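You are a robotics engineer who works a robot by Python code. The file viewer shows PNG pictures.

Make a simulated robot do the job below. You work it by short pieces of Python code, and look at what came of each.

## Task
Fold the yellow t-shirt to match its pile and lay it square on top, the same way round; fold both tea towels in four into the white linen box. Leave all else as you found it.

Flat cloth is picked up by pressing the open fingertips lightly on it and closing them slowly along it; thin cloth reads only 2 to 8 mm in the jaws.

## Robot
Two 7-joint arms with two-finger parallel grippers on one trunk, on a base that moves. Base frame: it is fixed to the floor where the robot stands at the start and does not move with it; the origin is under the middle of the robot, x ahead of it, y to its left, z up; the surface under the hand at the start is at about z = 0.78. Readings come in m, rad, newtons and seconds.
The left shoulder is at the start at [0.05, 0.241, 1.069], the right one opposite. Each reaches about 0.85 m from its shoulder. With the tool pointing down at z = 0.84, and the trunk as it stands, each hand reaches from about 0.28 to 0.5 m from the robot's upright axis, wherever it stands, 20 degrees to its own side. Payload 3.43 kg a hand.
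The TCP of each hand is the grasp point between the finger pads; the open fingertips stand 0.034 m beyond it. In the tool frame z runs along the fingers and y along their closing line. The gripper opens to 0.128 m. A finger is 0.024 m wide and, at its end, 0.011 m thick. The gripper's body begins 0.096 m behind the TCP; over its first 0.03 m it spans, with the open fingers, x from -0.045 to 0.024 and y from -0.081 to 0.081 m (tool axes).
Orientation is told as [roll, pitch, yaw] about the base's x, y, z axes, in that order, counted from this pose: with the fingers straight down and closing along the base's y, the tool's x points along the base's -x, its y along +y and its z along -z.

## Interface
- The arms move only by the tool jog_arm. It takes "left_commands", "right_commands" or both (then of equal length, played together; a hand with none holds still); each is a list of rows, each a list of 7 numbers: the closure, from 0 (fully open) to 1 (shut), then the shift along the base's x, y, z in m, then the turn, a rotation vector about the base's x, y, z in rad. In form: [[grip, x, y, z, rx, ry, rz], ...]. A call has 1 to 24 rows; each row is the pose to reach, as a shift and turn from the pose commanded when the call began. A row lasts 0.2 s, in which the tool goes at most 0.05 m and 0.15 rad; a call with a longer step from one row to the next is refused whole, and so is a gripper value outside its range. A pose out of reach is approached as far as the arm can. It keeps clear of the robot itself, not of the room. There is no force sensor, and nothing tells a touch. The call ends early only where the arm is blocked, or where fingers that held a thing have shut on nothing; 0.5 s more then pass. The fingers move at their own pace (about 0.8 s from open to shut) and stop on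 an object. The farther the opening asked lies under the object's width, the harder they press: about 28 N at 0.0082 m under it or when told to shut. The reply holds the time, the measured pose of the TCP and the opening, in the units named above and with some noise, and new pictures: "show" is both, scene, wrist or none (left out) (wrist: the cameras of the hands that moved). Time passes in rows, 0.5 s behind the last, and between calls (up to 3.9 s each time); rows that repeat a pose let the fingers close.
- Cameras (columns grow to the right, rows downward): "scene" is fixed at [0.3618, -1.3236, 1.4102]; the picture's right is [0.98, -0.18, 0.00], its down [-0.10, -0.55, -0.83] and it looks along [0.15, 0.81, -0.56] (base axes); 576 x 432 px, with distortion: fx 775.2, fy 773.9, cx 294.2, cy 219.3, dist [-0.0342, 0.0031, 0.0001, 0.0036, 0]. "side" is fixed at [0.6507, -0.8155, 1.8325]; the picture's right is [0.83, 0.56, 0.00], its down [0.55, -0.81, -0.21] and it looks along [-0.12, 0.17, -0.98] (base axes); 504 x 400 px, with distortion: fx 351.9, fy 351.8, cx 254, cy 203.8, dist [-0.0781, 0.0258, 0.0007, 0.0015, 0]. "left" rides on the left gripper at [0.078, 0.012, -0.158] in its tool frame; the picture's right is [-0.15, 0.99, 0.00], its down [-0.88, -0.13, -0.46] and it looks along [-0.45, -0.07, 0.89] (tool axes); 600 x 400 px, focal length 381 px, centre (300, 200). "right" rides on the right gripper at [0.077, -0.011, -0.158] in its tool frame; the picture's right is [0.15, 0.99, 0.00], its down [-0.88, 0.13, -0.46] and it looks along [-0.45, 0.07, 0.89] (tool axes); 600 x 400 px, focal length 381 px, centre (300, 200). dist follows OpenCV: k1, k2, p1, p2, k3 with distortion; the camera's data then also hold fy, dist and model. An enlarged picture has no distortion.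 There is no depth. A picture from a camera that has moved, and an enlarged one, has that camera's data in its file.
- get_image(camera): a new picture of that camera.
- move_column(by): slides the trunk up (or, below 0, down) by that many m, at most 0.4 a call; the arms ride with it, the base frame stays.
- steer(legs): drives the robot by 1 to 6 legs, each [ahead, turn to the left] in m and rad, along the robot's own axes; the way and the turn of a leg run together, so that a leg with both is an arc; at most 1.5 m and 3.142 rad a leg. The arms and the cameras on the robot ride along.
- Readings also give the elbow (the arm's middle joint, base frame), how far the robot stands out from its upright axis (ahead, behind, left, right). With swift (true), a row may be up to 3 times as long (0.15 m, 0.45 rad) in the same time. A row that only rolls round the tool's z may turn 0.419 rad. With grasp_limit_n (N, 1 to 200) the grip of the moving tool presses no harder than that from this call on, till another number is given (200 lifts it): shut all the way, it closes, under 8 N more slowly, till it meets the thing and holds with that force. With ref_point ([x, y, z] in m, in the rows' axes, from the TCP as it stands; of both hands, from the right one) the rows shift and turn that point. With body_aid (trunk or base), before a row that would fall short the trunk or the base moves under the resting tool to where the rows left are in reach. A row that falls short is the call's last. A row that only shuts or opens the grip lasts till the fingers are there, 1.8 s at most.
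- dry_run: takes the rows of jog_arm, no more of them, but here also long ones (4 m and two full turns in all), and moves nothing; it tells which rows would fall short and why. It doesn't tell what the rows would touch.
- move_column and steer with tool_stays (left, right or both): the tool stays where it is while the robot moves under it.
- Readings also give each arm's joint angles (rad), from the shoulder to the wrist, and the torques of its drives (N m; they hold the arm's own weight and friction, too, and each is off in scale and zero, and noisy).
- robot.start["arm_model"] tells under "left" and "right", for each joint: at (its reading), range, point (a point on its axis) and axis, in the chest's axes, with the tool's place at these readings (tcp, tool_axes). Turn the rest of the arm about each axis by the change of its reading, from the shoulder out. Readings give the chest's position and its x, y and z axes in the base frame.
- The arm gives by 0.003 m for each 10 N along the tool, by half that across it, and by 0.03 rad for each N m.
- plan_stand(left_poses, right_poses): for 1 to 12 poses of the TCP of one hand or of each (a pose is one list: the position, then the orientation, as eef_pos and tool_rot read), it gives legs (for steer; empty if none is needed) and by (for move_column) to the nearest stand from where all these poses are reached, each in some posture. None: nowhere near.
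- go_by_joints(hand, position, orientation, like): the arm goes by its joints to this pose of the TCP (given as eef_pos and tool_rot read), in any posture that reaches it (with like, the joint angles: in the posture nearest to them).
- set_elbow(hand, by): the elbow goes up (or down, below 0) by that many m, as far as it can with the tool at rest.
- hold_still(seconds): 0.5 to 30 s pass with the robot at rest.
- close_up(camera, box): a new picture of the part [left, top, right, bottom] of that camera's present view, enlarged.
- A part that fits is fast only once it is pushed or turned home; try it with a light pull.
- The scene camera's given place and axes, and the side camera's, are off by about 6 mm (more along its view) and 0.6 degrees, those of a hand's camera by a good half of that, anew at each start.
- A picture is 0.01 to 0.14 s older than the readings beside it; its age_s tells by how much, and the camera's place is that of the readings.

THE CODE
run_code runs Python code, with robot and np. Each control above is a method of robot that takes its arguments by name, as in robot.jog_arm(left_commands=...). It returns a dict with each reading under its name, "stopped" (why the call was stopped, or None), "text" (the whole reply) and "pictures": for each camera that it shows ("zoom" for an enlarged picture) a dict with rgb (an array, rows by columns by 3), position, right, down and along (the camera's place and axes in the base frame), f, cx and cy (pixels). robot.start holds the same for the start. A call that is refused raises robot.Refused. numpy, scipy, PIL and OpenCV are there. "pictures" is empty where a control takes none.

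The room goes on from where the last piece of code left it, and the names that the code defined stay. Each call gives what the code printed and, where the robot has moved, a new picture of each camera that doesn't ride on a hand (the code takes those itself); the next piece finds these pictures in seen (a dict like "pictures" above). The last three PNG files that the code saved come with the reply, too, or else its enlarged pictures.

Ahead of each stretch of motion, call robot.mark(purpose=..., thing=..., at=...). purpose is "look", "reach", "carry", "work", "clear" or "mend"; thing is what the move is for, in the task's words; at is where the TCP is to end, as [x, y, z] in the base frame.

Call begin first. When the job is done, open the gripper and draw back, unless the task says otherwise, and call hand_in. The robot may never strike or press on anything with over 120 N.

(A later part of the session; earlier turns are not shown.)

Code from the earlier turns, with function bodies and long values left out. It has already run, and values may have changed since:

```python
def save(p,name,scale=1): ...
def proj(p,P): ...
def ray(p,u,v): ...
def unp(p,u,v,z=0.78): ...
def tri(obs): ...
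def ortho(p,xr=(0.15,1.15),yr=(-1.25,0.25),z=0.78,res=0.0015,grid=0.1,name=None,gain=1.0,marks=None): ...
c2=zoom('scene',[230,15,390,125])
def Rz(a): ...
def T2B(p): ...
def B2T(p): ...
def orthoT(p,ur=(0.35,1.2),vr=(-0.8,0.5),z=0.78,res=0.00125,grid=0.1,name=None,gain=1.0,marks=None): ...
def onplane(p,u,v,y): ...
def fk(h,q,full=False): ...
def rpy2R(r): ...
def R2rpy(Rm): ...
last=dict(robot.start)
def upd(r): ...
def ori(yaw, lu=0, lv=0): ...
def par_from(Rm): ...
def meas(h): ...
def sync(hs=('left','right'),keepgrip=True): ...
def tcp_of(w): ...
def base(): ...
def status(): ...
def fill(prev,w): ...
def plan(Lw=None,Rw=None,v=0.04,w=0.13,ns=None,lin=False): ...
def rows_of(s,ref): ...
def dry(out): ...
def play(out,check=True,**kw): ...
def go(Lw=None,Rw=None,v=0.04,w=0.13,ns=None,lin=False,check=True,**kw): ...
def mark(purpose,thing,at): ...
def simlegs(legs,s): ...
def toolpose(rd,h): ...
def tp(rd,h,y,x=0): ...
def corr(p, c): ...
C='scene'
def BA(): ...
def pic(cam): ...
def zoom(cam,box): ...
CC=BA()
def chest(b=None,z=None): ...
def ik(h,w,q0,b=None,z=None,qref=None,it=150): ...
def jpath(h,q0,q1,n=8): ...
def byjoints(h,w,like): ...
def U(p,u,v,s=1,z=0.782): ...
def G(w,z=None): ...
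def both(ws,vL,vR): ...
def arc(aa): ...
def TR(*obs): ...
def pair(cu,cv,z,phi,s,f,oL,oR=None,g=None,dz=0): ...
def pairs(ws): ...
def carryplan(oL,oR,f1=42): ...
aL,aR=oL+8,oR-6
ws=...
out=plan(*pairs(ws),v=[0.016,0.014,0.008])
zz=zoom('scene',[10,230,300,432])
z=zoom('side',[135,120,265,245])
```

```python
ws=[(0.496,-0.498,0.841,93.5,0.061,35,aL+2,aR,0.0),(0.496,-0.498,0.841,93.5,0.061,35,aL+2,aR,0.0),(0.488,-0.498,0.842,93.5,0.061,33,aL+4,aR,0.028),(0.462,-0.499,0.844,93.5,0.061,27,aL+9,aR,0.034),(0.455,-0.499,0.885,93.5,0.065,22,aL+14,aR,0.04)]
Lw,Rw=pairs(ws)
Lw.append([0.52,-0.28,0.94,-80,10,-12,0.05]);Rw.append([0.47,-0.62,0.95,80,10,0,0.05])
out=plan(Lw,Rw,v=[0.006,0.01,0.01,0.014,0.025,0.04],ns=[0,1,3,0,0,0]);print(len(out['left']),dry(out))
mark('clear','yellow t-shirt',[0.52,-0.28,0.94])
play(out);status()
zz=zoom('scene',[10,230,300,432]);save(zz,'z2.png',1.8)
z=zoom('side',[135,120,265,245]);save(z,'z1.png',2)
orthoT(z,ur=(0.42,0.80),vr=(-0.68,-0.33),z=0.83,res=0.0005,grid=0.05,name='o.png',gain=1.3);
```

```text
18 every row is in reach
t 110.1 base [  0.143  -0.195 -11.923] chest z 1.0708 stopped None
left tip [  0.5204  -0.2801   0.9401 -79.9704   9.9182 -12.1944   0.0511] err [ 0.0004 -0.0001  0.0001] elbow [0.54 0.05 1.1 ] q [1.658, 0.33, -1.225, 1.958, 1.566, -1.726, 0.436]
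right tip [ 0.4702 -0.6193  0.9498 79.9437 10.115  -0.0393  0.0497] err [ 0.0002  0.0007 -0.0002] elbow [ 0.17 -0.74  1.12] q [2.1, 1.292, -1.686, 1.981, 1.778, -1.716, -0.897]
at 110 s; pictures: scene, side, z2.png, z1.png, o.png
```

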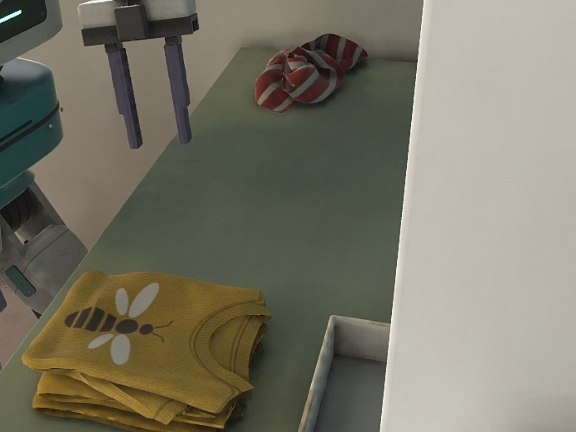

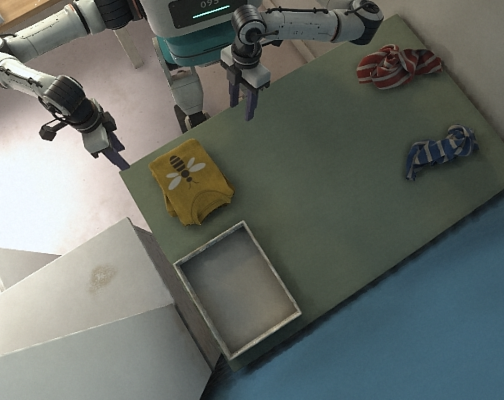

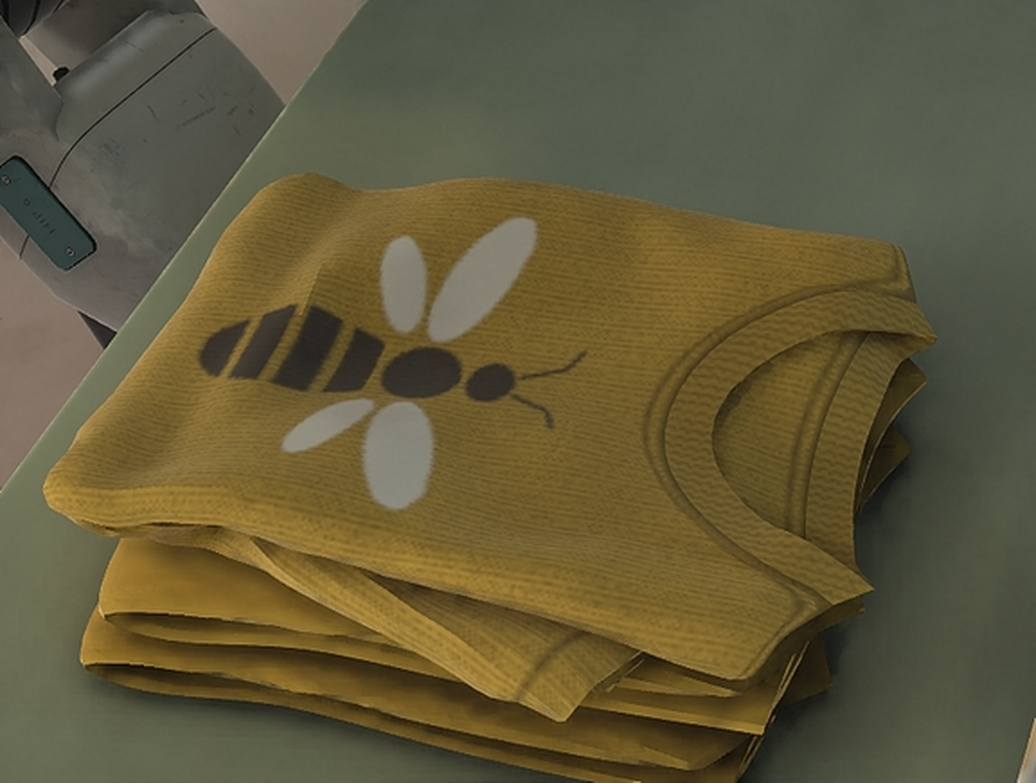

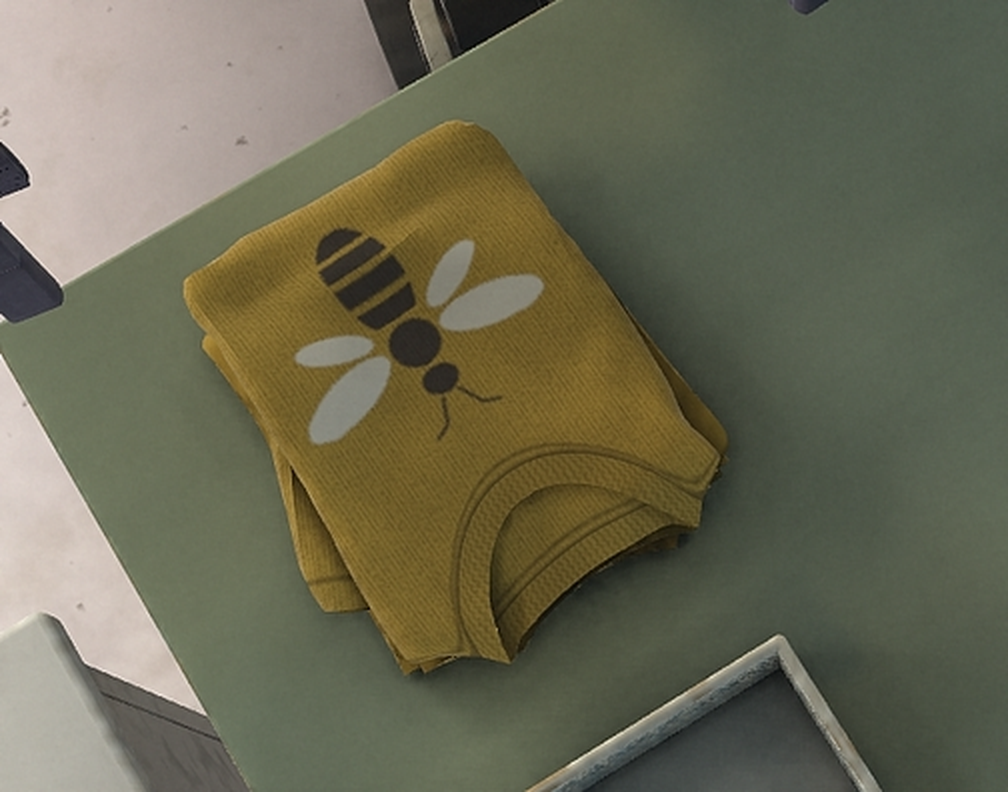

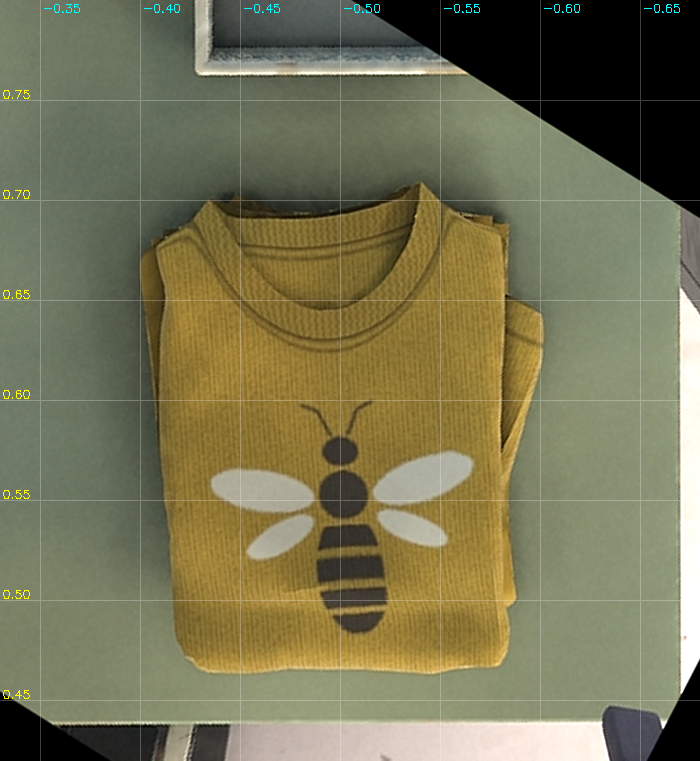

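```python
L1=pic('left');R1=pic('right');save(L1,'l.png',1.6);save(R1,'r.png',1.6)
print('thorax',TR((z,416,342,2),(zz,421,372,1.8)))
print('near right',TR((z,186,285,2),(zz,48,485,1.8)),'near left',TR((z,462,123,2),(zz,305,175,1.8)))
print('collar r',TR((z,512,662,2),(zz,875,590,1.8)),'collar l',TR((z,701,526,2),(zz,937,340,1.8)))
print('hem corner',TR((z,326,611,2),(zz,563,720,1.8)),'wing',TR((z,541,285,2),(zz,530,220,1.8)))
```

```text
thorax (array([ 0.5565, -0.5008,  0.8414]), np.float64(1.2))
near right (array([ 0.4788, -0.5779,  0.8511]), np.float64(1.8)) near left (array([ 0.4816, -0.4278,  0.8486]), np.float64(6.4))
collar r (array([ 0.7077, -0.5396,  0.825 ]), np.float64(0.9)) collar l (array([ 0.6988, -0.4325,  0.8239]), np.float64(1.0))
hem corner (array([ 0.6389, -0.6013,  0.8217]), np.float64(3.9)) wing (array([ 0.5676, -0.4376,  0.852 ]), np.float64(0.6))
at 110 s; pictures: l.png, r.png
```

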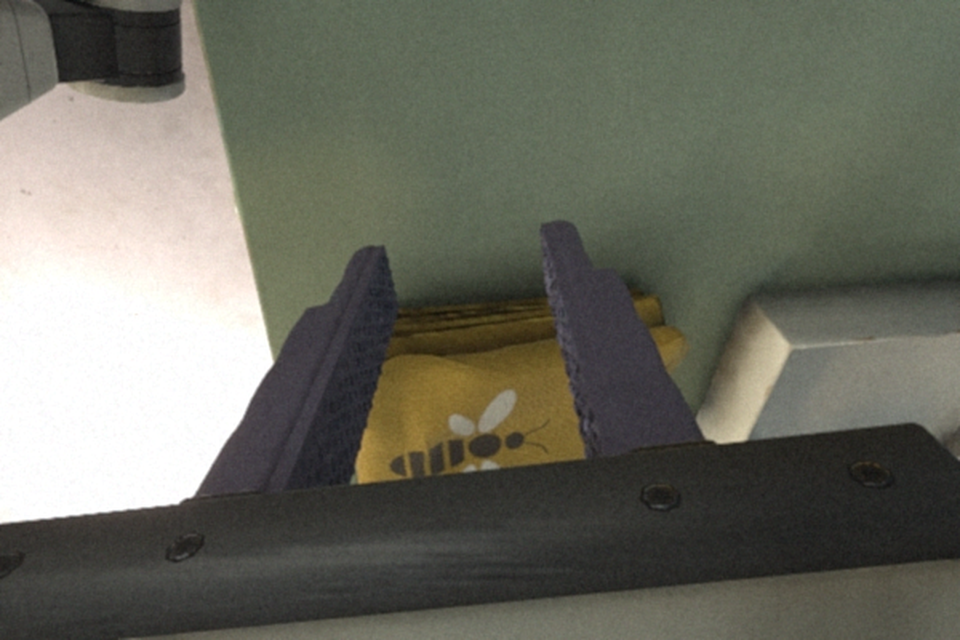

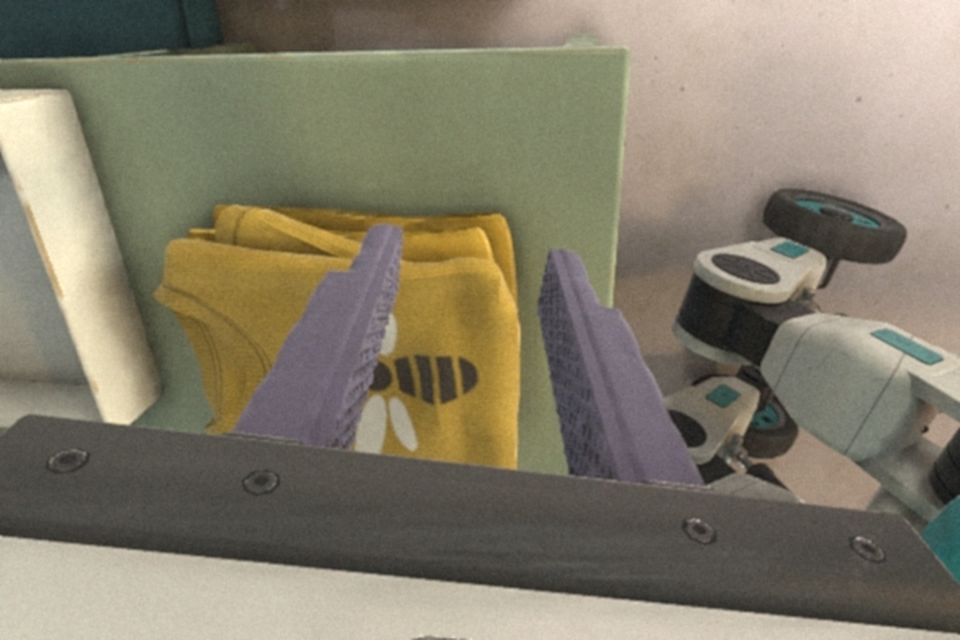

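```python
zl=zoom('left',[215,160,440,310]);save(zl,'l.png',1.8)
zr=zoom('right',[90,110,340,290]);save(zr,'r.png',1.8)
```

```text
at 110 s; pictures: l.png, r.png
```

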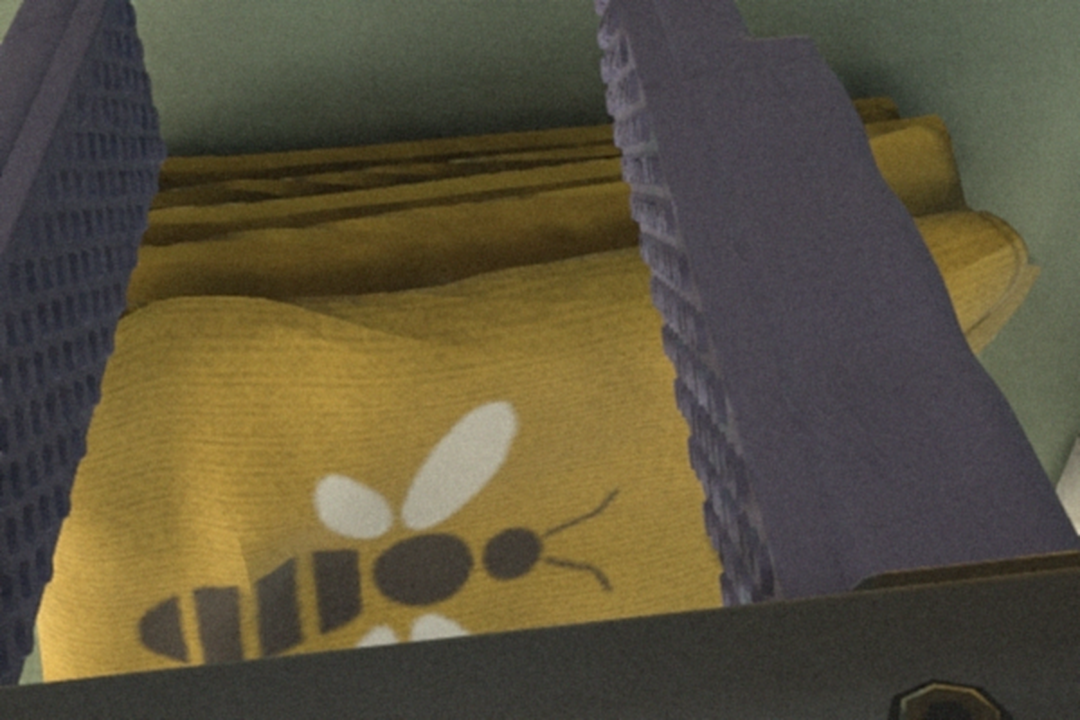

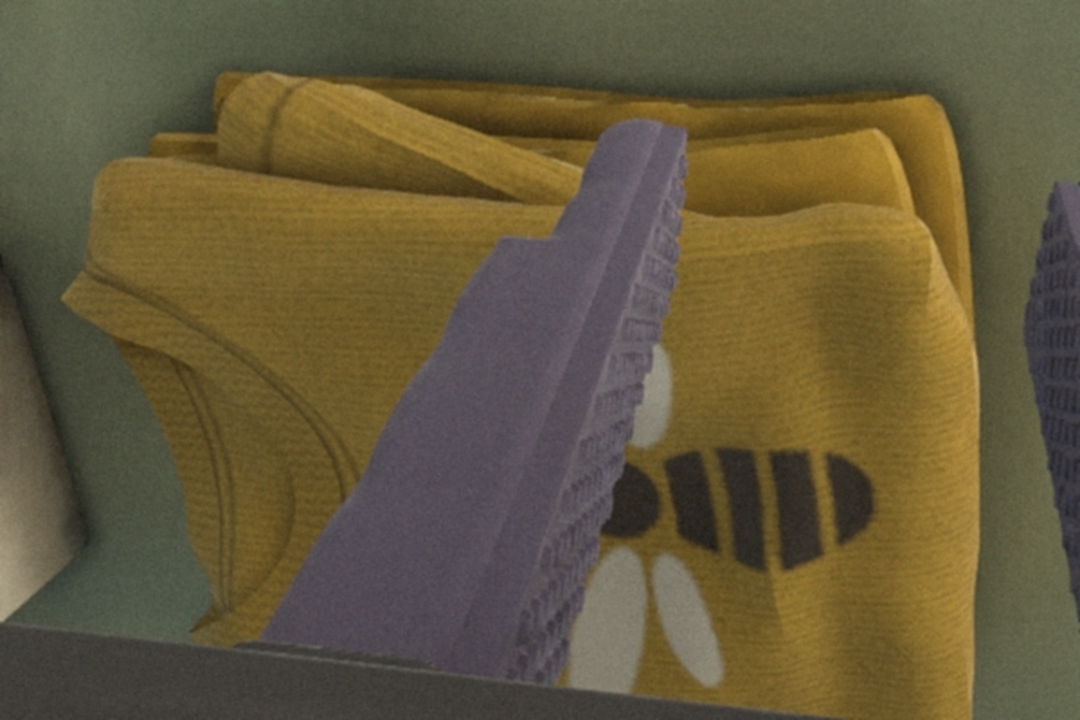

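```python
zr_=zoom('side',[345,30,455,110])
orthoT(zr_,ur=(0.45,0.75),vr=(0.10,0.46),z=0.785,res=0.0004,grid=0.05,name='o.png',gain=1.6)
mark('reach','red tea towel',[0.566,0.157,0.781])
go([[0.55,-0.05,0.92,-35,5,-5,0.045],[0.566,0.15,0.86,10,0,2,0.036]],None);status()
L1=pic('left');save(L1,'l.png',1.6)
```

```text
t 113.5 base [  0.143  -0.195 -11.923] chest z 1.0696 stopped None
left tip [ 0.5659  0.1503  0.8597 10.1966 -0.1091  1.9015  0.036 ] err [-0.0001  0.0003 -0.0003] elbow [0.34 0.33 1.07] q [1.381, 1.504, -1.169, 2.04, 1.634, -1.789, 0.92]
right tip [ 0.47   -0.6196  0.95   79.9437 10.115  -0.0393  0.0497] err [0.     0.0004 0.    ] elbow [ 0.17 -0.74  1.12] q [2.101, 1.292, -1.684, 1.979, 1.782, -1.719, -0.897]
at 114 s; pictures: scene, side, o.png, l.png
```

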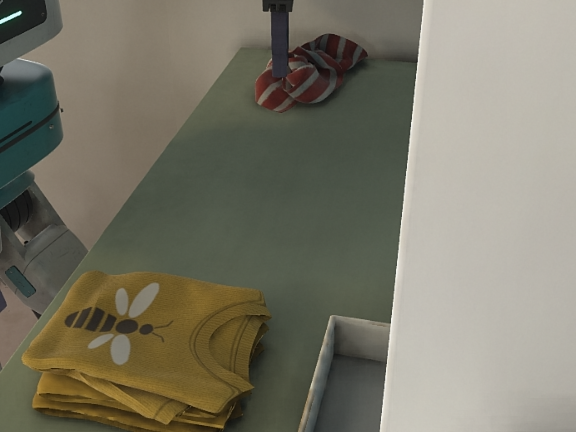

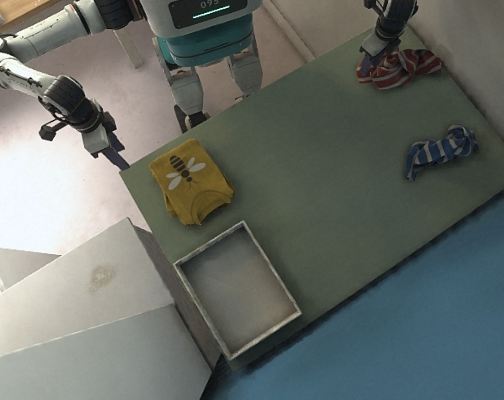

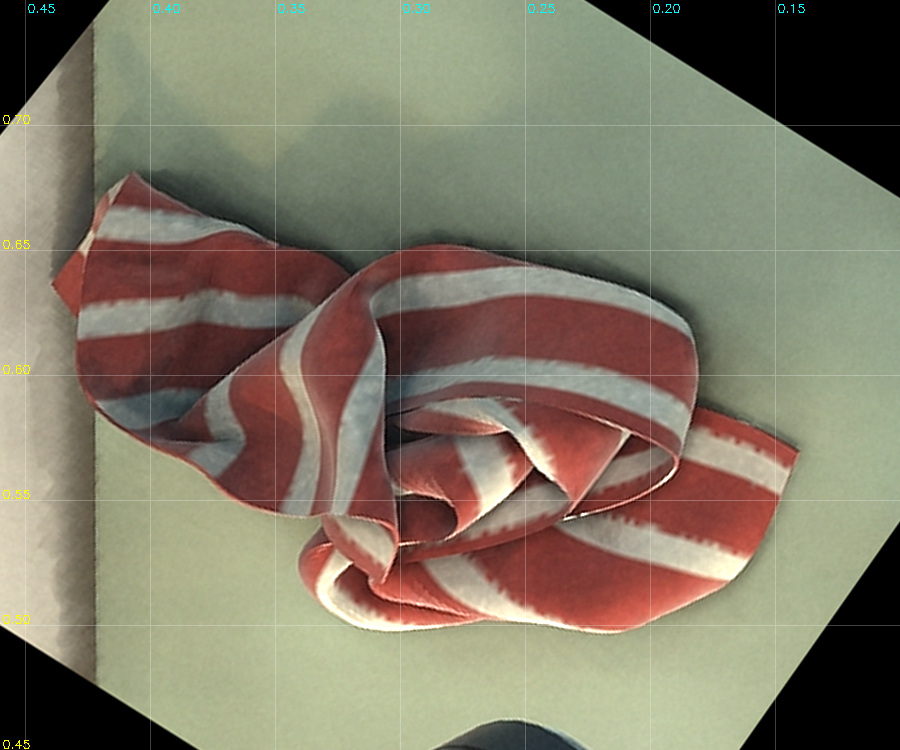

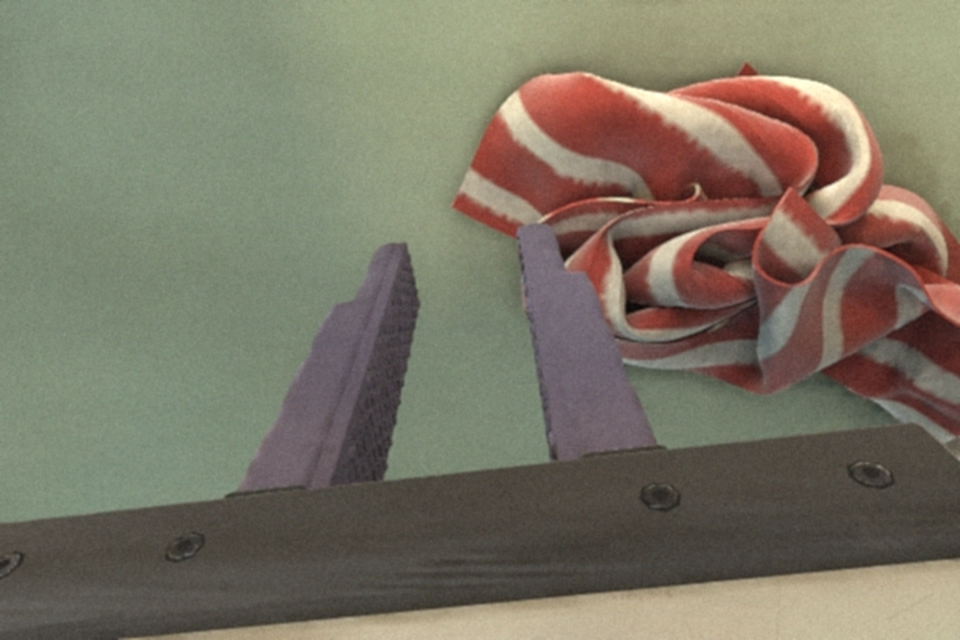

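```python
zc=zoom('scene',[230,15,390,125]);c2c=corr(c2,CC[C])
print('corner',TR((zr_,131,528,2),(c2c,370,744,2),(L1,452,207,1.6)))
print('loop stripe end',TR((zr_,232,462,2),(c2c,410,585,2)),TR((zr_,226,440,2),(c2c,376,540,2)),TR((zr_,305,575,2),(c2c,575,672,2)))
print('flap',TR((zr_,110,412,2),(c2c,200,678,2),(L1,498,110,1.6)),TR((zr_,122,485,2),(c2c,308,725,2),(L1,470,168,1.6)))
zl=zoom('left',[260,70,420,230]);save(zl,'l.png',1.6)
```

```text
corner (array([0.5688, 0.144 , 0.78  ]), np.float64(0.9))
loop stripe end (array([0.5739, 0.1742, 0.8087]), np.float64(3.2)) (array([0.5681, 0.1691, 0.8219]), np.float64(6.5)) (array([0.6159, 0.1861, 0.7835]), np.float64(7.5))
flap (array([0.5239, 0.1628, 0.7837]), np.float64(5.8)) (array([0.5513, 0.152 , 0.779 ]), np.float64(0.3))
at 114 s; pictures: l.png
```

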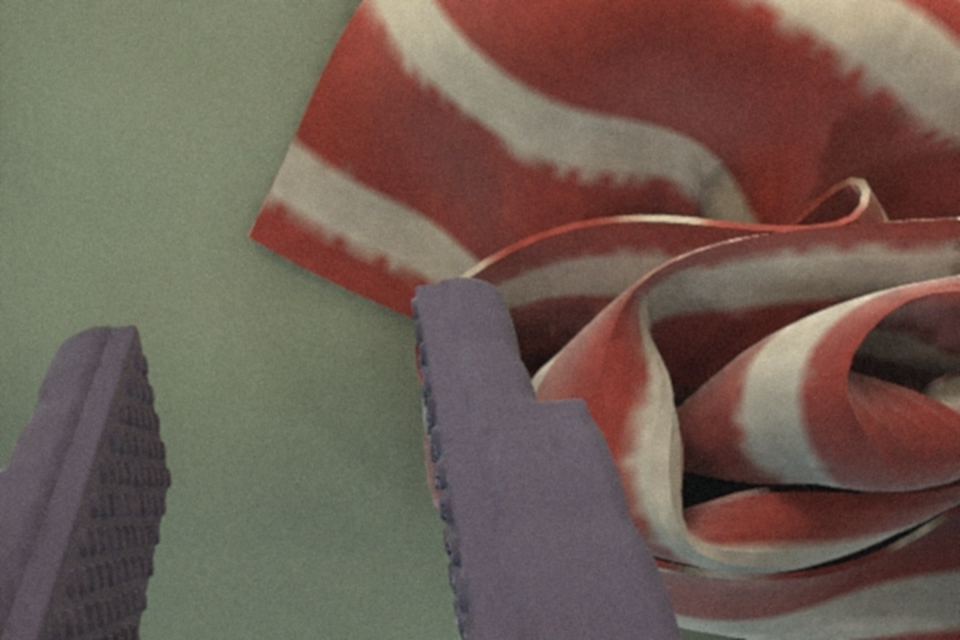

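```python
b=np.array([-0.35,0.94]);c0=np.array([0.5688,0.144])
P=lambda t,z,*a:[*(c0+t*b),z,*a]
go([P(-0.016,0.82,20,0,2,0.036),P(-0.012,0.793),P(0.012,0.787),P(0.012,0.7785)],None,v=[0.025,0.015,0.01,0.004]);status()
zl=zoom('left',[200,60,400,240]);save(zl,'l0.png',1.3)
go([P(0.029,0.779,20,0,3,0.002),G(0),G(0)],None,ns=[6,1,1],lin=True);status()
zl=zoom('left',[200,60,400,240]);save(zl,'l.png',1.3)
```

```text
t 115.7 base [  0.143  -0.195 -11.923] chest z 1.0697 stopped None
left tip [ 0.5645  0.1557  0.7811 19.8285 -0.1411  2.0808  0.036 ] err [-0.0001  0.0004  0.0026] elbow [0.33 0.33 1.06] q [1.21, 1.538, -1.269, 2.056, 1.508, -1.552, 1.072]
right tip [ 0.4696 -0.6197  0.9502 79.9437 10.115  -0.0393  0.0497] err [-0.0004  0.0003  0.0002] elbow [ 0.17 -0.74  1.12] q [2.101, 1.292, -1.684, 1.979, 1.78, -1.719, -0.897]
t 117.8 base [  0.143  -0.195 -11.923] chest z 1.0696 stopped None
left tip [ 0.5594  0.1701  0.7815 19.8404  0.0415  2.7557  0.0018] err [ 0.0007 -0.0012  0.0025] elbow [0.32 0.33 1.07] q [1.203, 1.58, -1.267, 2.063, 1.506, -1.541, 1.038]
right tip [ 0.4697 -0.6199  0.95   79.9387 10.1249  0.0166  0.0497] err [-0.0003  0.0001  0.    ] elbow [ 0.17 -0.74  1.12] q [2.101, 1.292, -1.684, 1.979, 1.782, -1.719, -0.897]
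at 118 s; pictures: scene, side, l0.png, l.png
```

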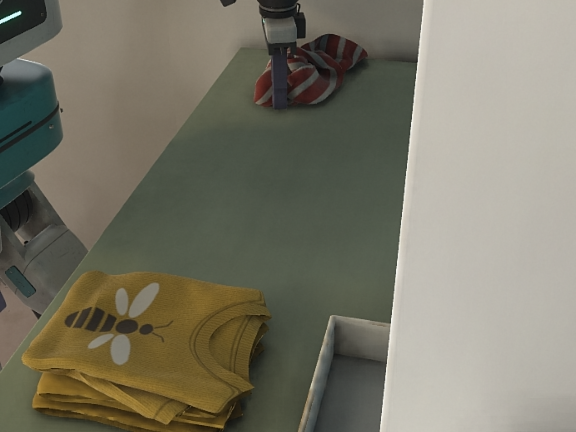

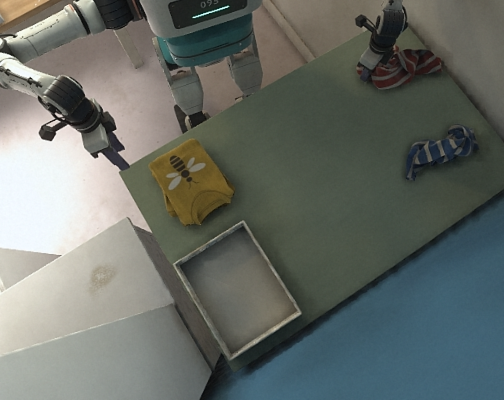

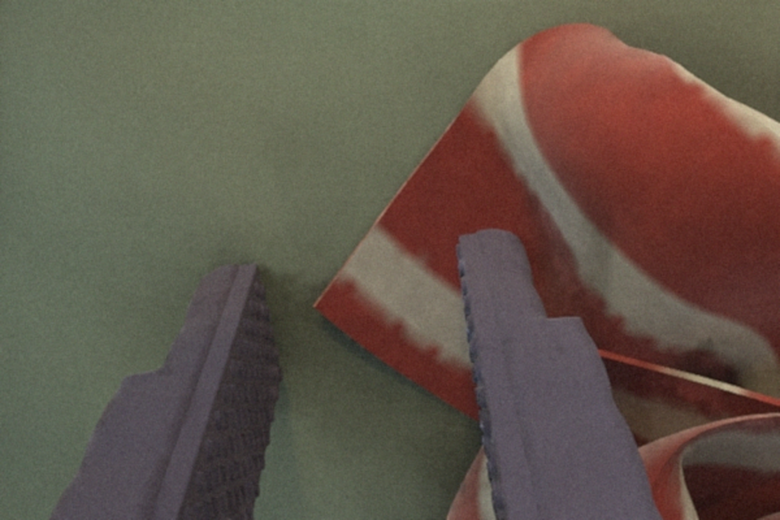

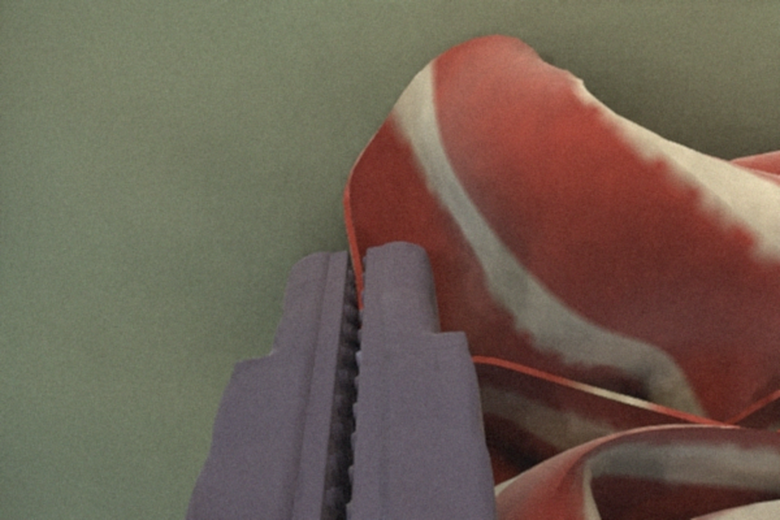

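```python
mark('work','red tea towel',[0.70,-0.02,1.36])
out=plan([[0.565,0.16,0.88,10,3,2],[0.60,0.12,1.05,-25,22,-5],[0.66,0.05,1.22,-60,45,-10],[0.70,-0.02,1.36,-85,62,-12]],None,v=0.04);print(len(out['left']),dry(out))
q=last['left_joint angles']
for w in out['left'][::3]:
    q,e,Pj=ik('left',w,q);print(w[:6].round(2),q.round(2),round(e,4),Pj[3].round(2))
```

```text
21 every row is in reach
[ 0.56  0.17  0.78 20.    0.    3.  ] [ 1.2   1.58 -1.27  2.06  1.5  -1.54  1.04] 0.0 [0.32 0.33 1.07]
[ 0.56  0.16  0.88 10.    3.    2.  ] [ 1.37  1.55 -1.09  2.07  1.64 -1.8   0.9 ] 0.0 [0.32 0.33 1.07]
[ 0.58  0.14  0.97 -6.21 10.98 -1.14] [ 1.52  1.49 -0.94  2.04  1.72 -1.94  0.66] 0.0 [0.34 0.33 1.08]
[  0.6    0.12   1.05 -25.    22.    -5.  ] [ 1.78  1.4  -0.95  1.99  1.73 -1.98  0.38] 0.0004 [0.36 0.32 1.1 ]
[  0.63   0.09   1.14 -42.85  33.4   -7.83] [ 1.99  1.24 -0.98  1.89  1.66 -1.98  0.12] 0.0002 [0.39 0.29 1.13]
[  0.66   0.05   1.22 -60.    45.   -10.  ] [ 2.09  1.06 -0.95  1.78  1.51 -1.95 -0.17] 0.0 [0.42 0.26 1.16]
[  0.69   0.01   1.3  -75.45  55.44 -11.41] [ 2.2   0.87 -0.97  1.63  1.35 -1.9  -0.46] 0.0 [0.44 0.22 1.2 ]
at 118 s; pictures: scene, side
```

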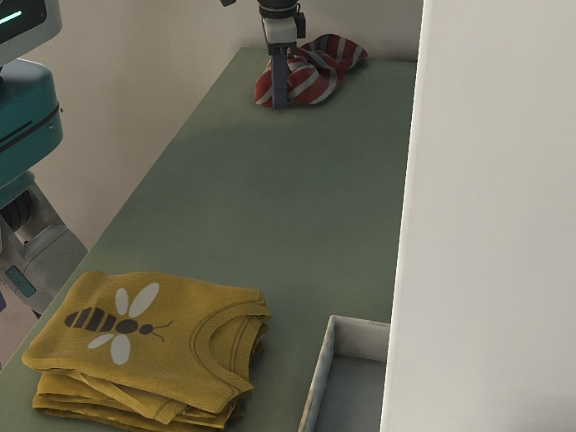

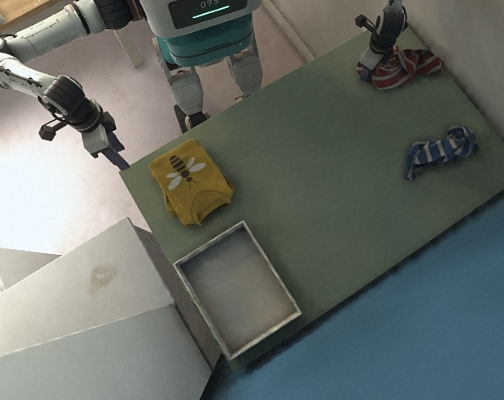

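```python
play(out);status()
L1=pic('left');save(L1,'l.png',1.5)
```

```text
t 122.3 base [  0.143  -0.195 -11.923] chest z 1.0698 stopped None
left tip [  0.6996  -0.0202   1.3606 -85.1886  62.0359 -11.8709   0.0018] err [-0.0004 -0.0002  0.0006] elbow [0.44 0.2  1.24] q [2.34, 0.775, -1.115, 1.511, 1.306, -1.778, -0.634]
right tip [ 0.4701 -0.6195  0.95   79.9428 10.1714 -0.0493  0.0497] err [0.0001 0.0005 0.    ] elbow [ 0.17 -0.74  1.12] q [2.101, 1.292, -1.684, 1.979, 1.78, -1.719, -0.897]
at 123 s; pictures: scene, side, l.png
```

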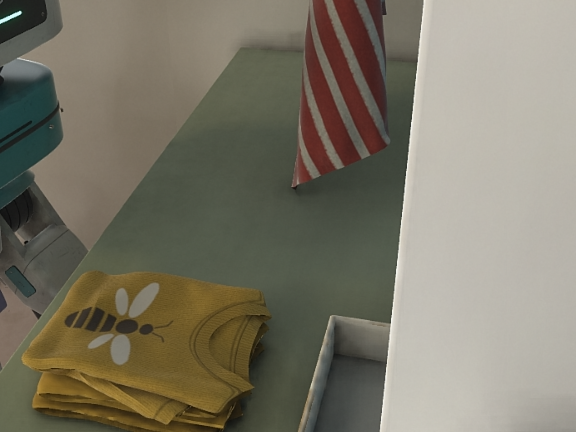

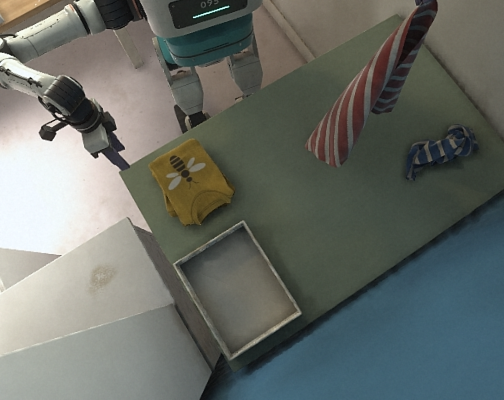

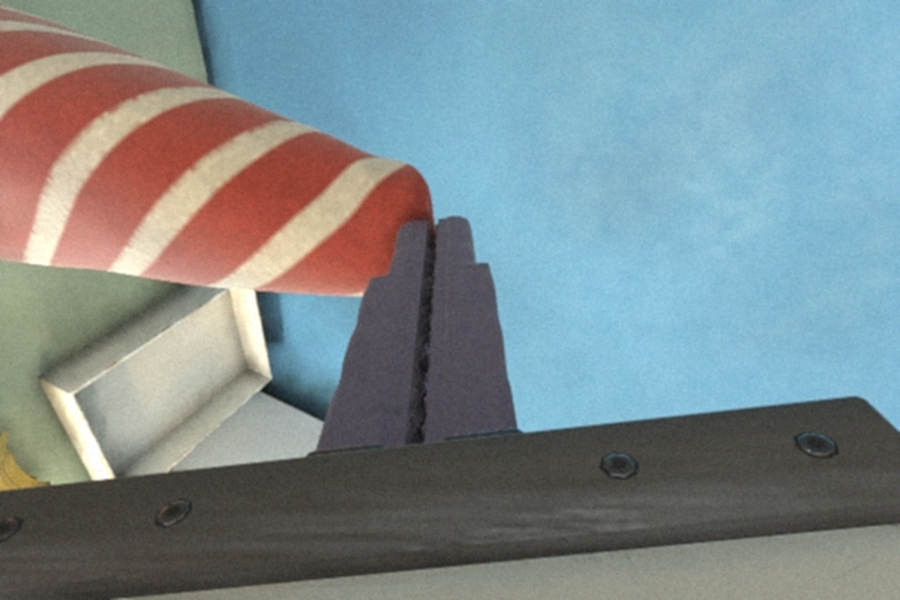

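```python
z=zoom('side',[280,0,460,180]);save(z,'z1.png',2.2)
zz=zoom('scene',[230,0,440,200]);save(zz,'z2.png',2)
R1=pic('right');save(R1,'r.png',1.5)
```

```text
at 128 s; pictures: z1.png, z2.png, r.png
```

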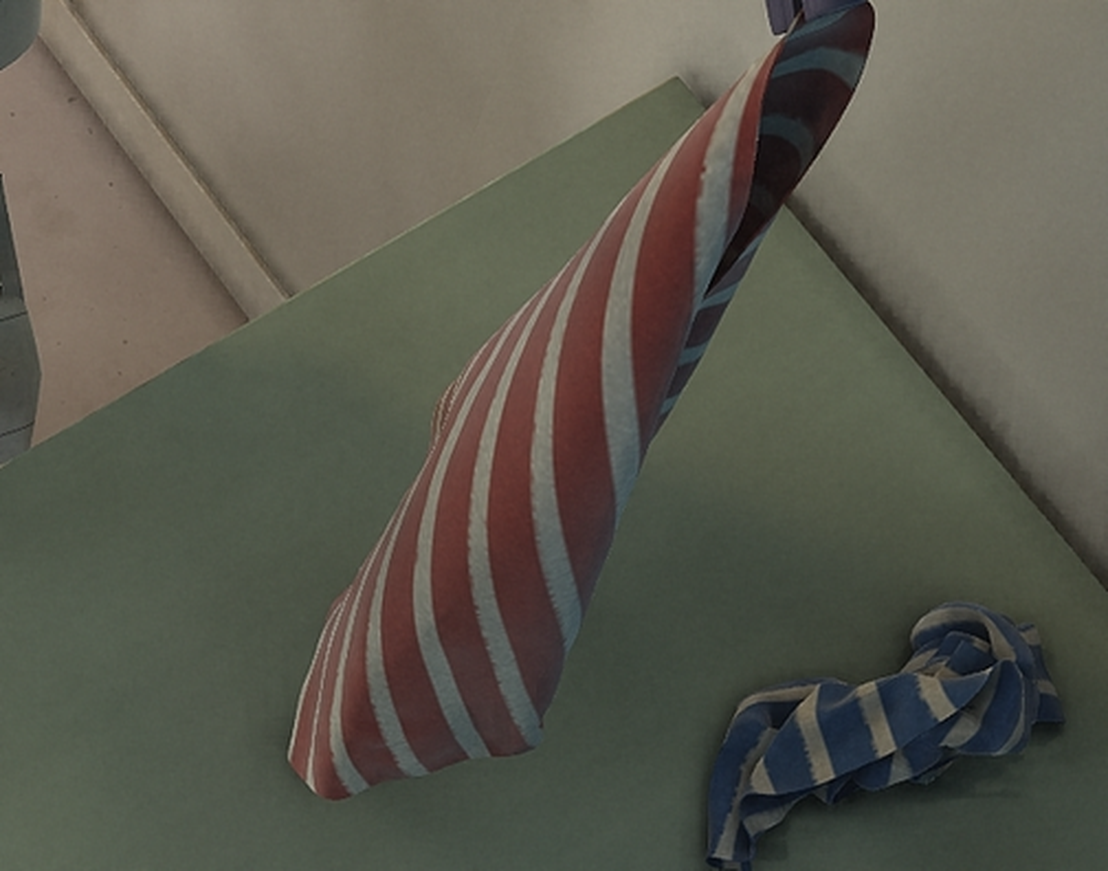

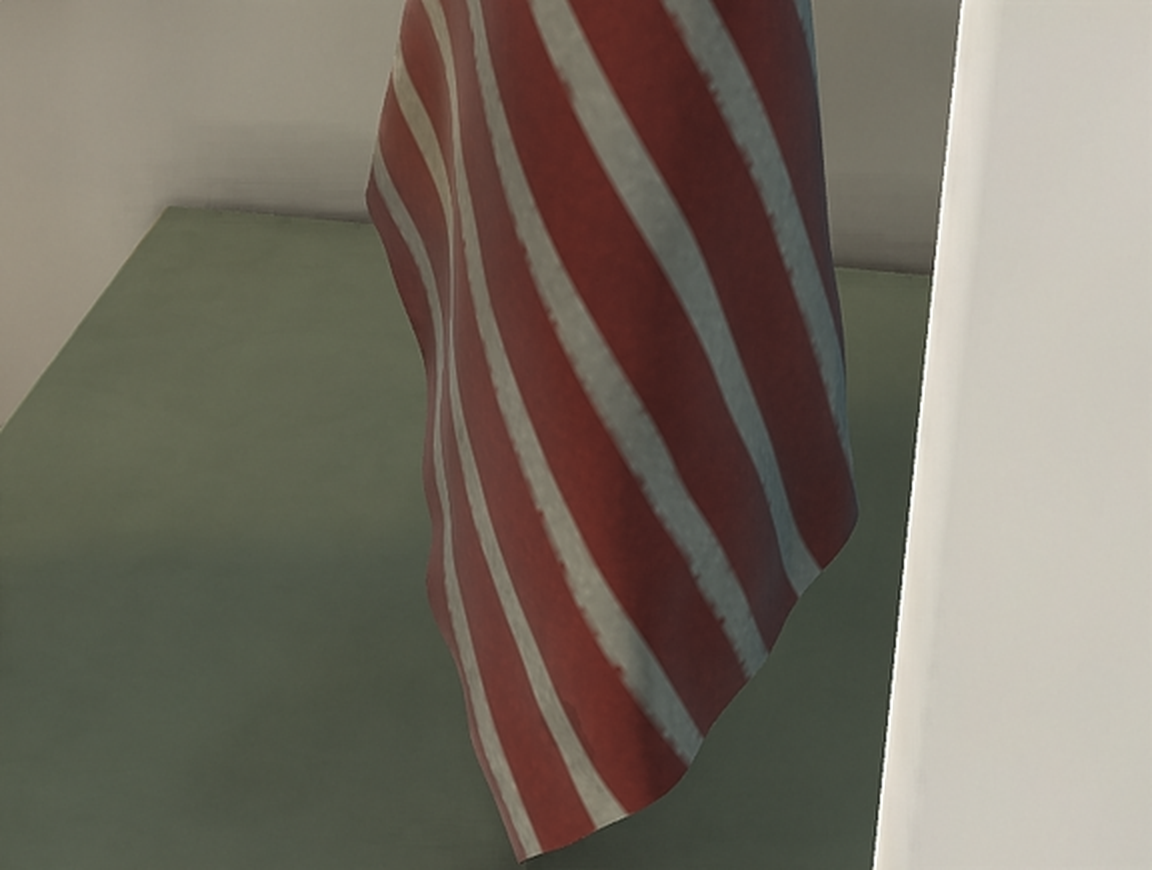

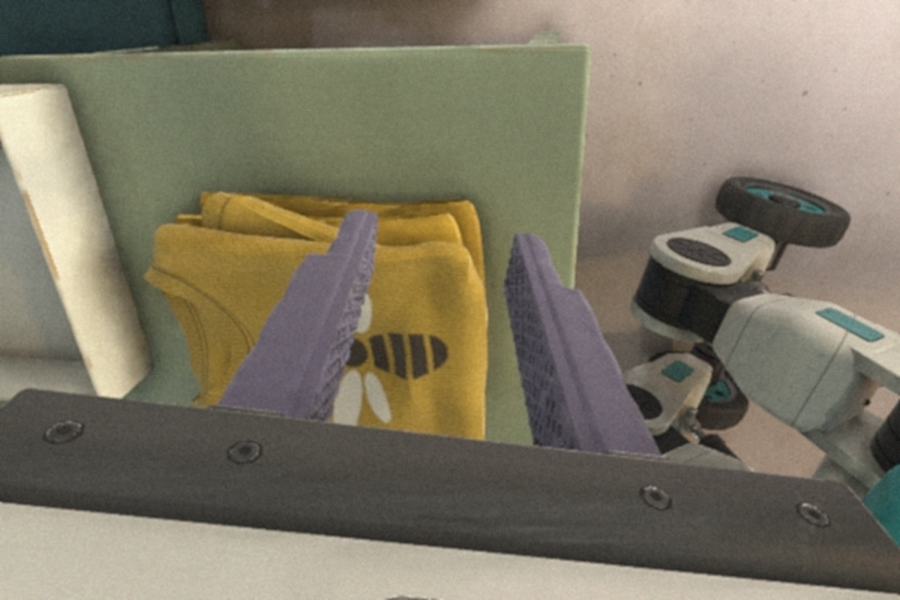

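```python
za=z;zza=zz
z=zoom('side',[280,0,460,180]);save(z,'z1.png',2.2)
zz=zoom('scene',[230,0,440,200]);save(zz,'z2.png',2)
L1=pic('left');save(L1,'l.png',1.5)
```

```text
at 129 s; pictures: z1.png, z2.png, l.png
```

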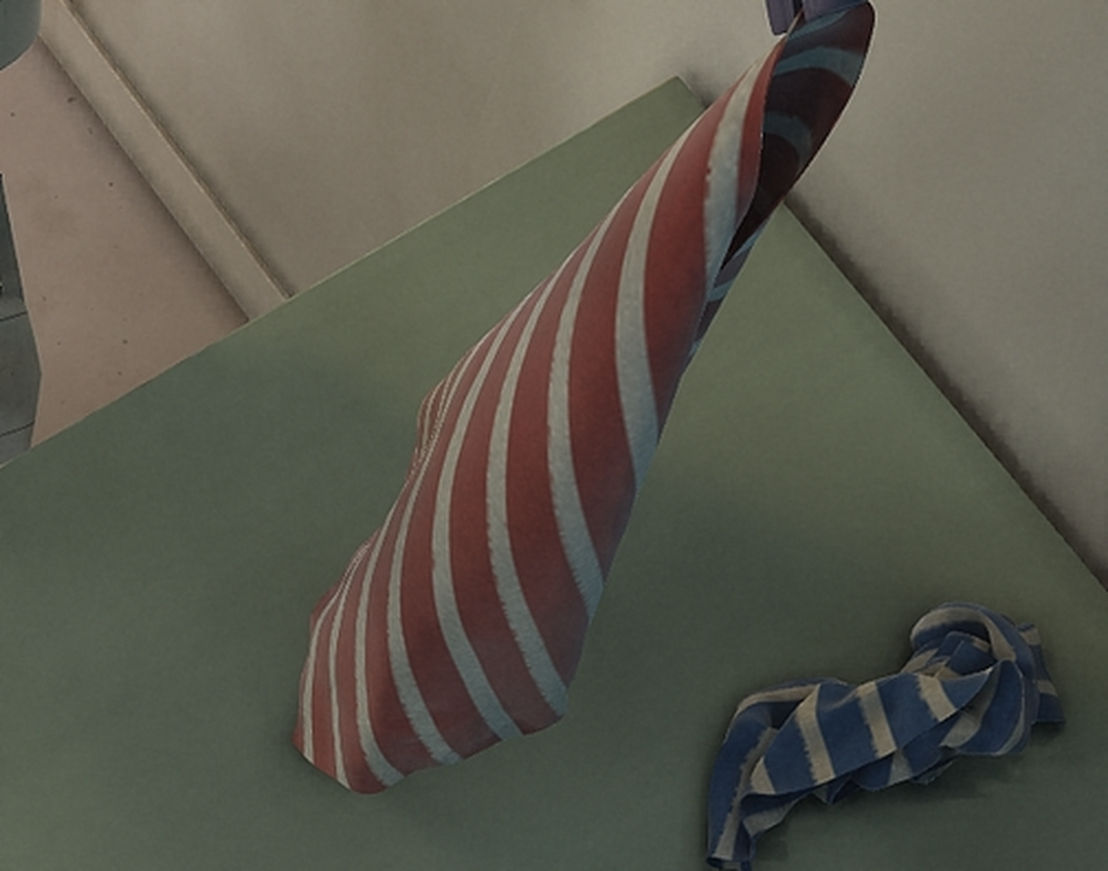

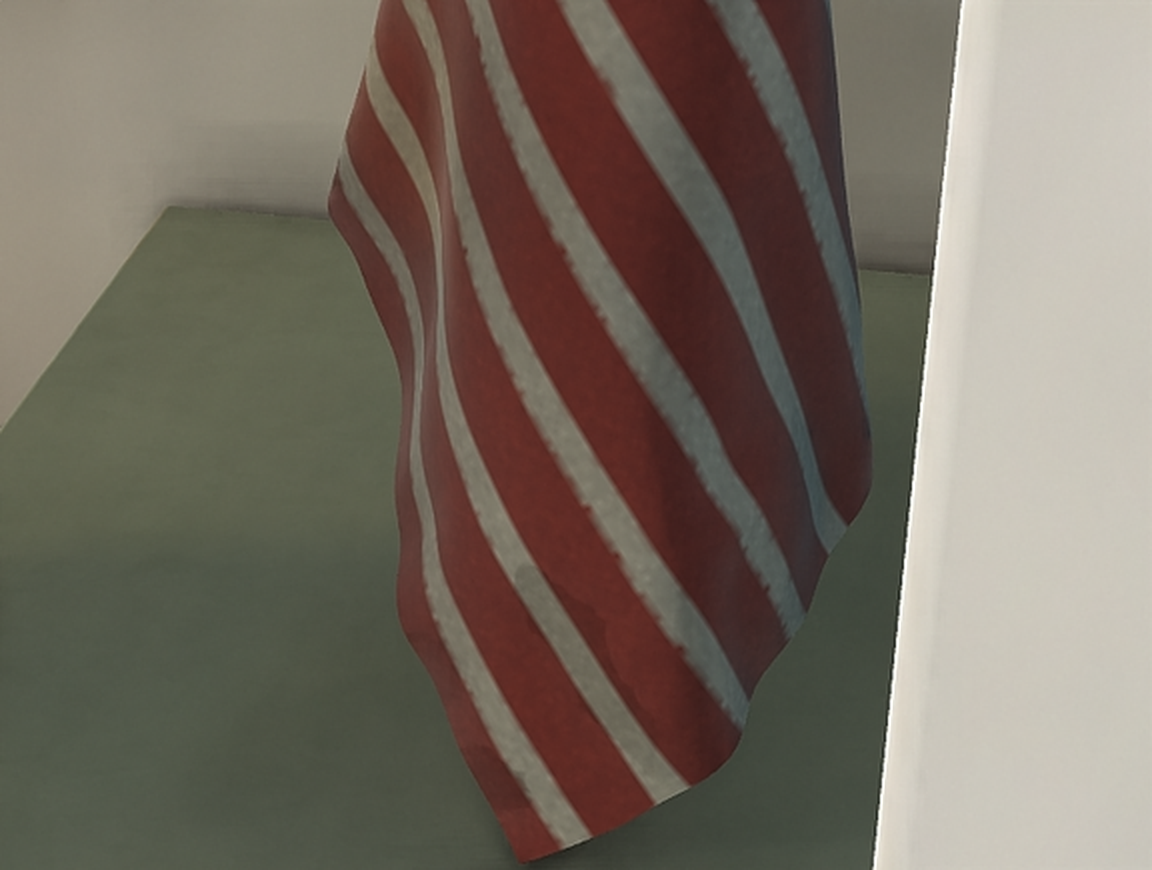

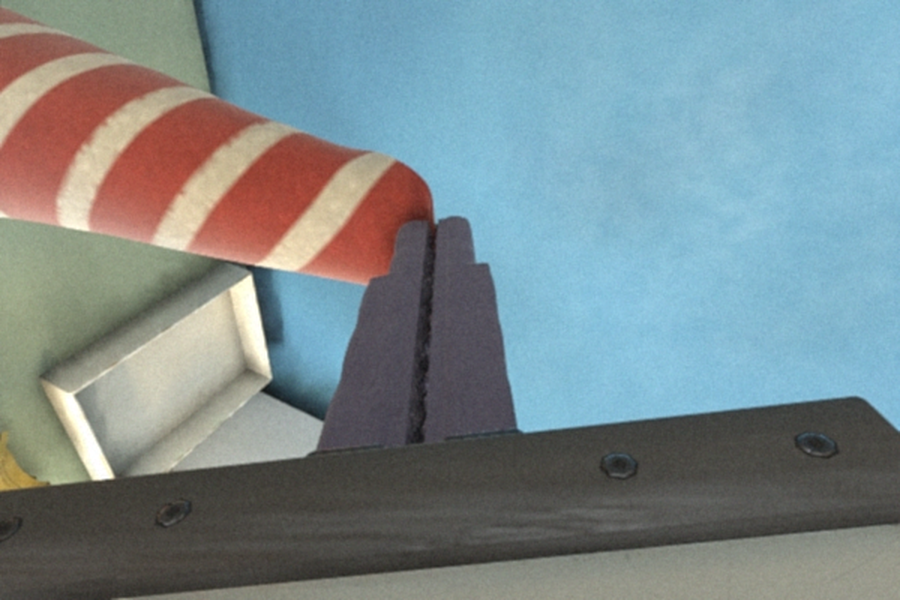

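```python
print(U(zz,523,862,2,0.78))
out=plan([[0.71,0.05,1.32,-88,58,-12],[0.72,0.16,1.235,-90,50,-12]],None,v=0.03);print(dry(out));play(out)
r=upd(robot.steer(legs=[[0.088,0.22]],tool_stays='left'));print(r['stopped']);sync();status()
z=zoom('side',[270,20,450,200]);save(z,'z1.png',2.2)
zz=zoom('scene',[230,20,440,220]);save(zz,'z2.png',2)
```

```text
[ 0.6944 -0.1129  0.78  ]
every row is in reach
None
t 134.1 base [ 0.224 -0.198  0.682] chest z 1.0693 stopped None
left tip [  0.7195   0.1613   1.2349 -89.8124  49.9725 -12.0643   0.0018] err [0. 0. 0.] elbow [0.38 0.32 1.15] q [2.128, 1.141, -1.072, 1.632, 1.625, -1.691, -1.018]
right tip [ 0.6437 -0.5441  0.9501 92.8361  9.8116  2.2157  0.0497] err [0. 0. 0.] elbow [ 0.38 -0.73  1.12] q [2.091, 1.29, -1.67, 1.976, 1.78, -1.724, -0.899]
at 135 s; pictures: scene, side, z1.png, z2.png
```

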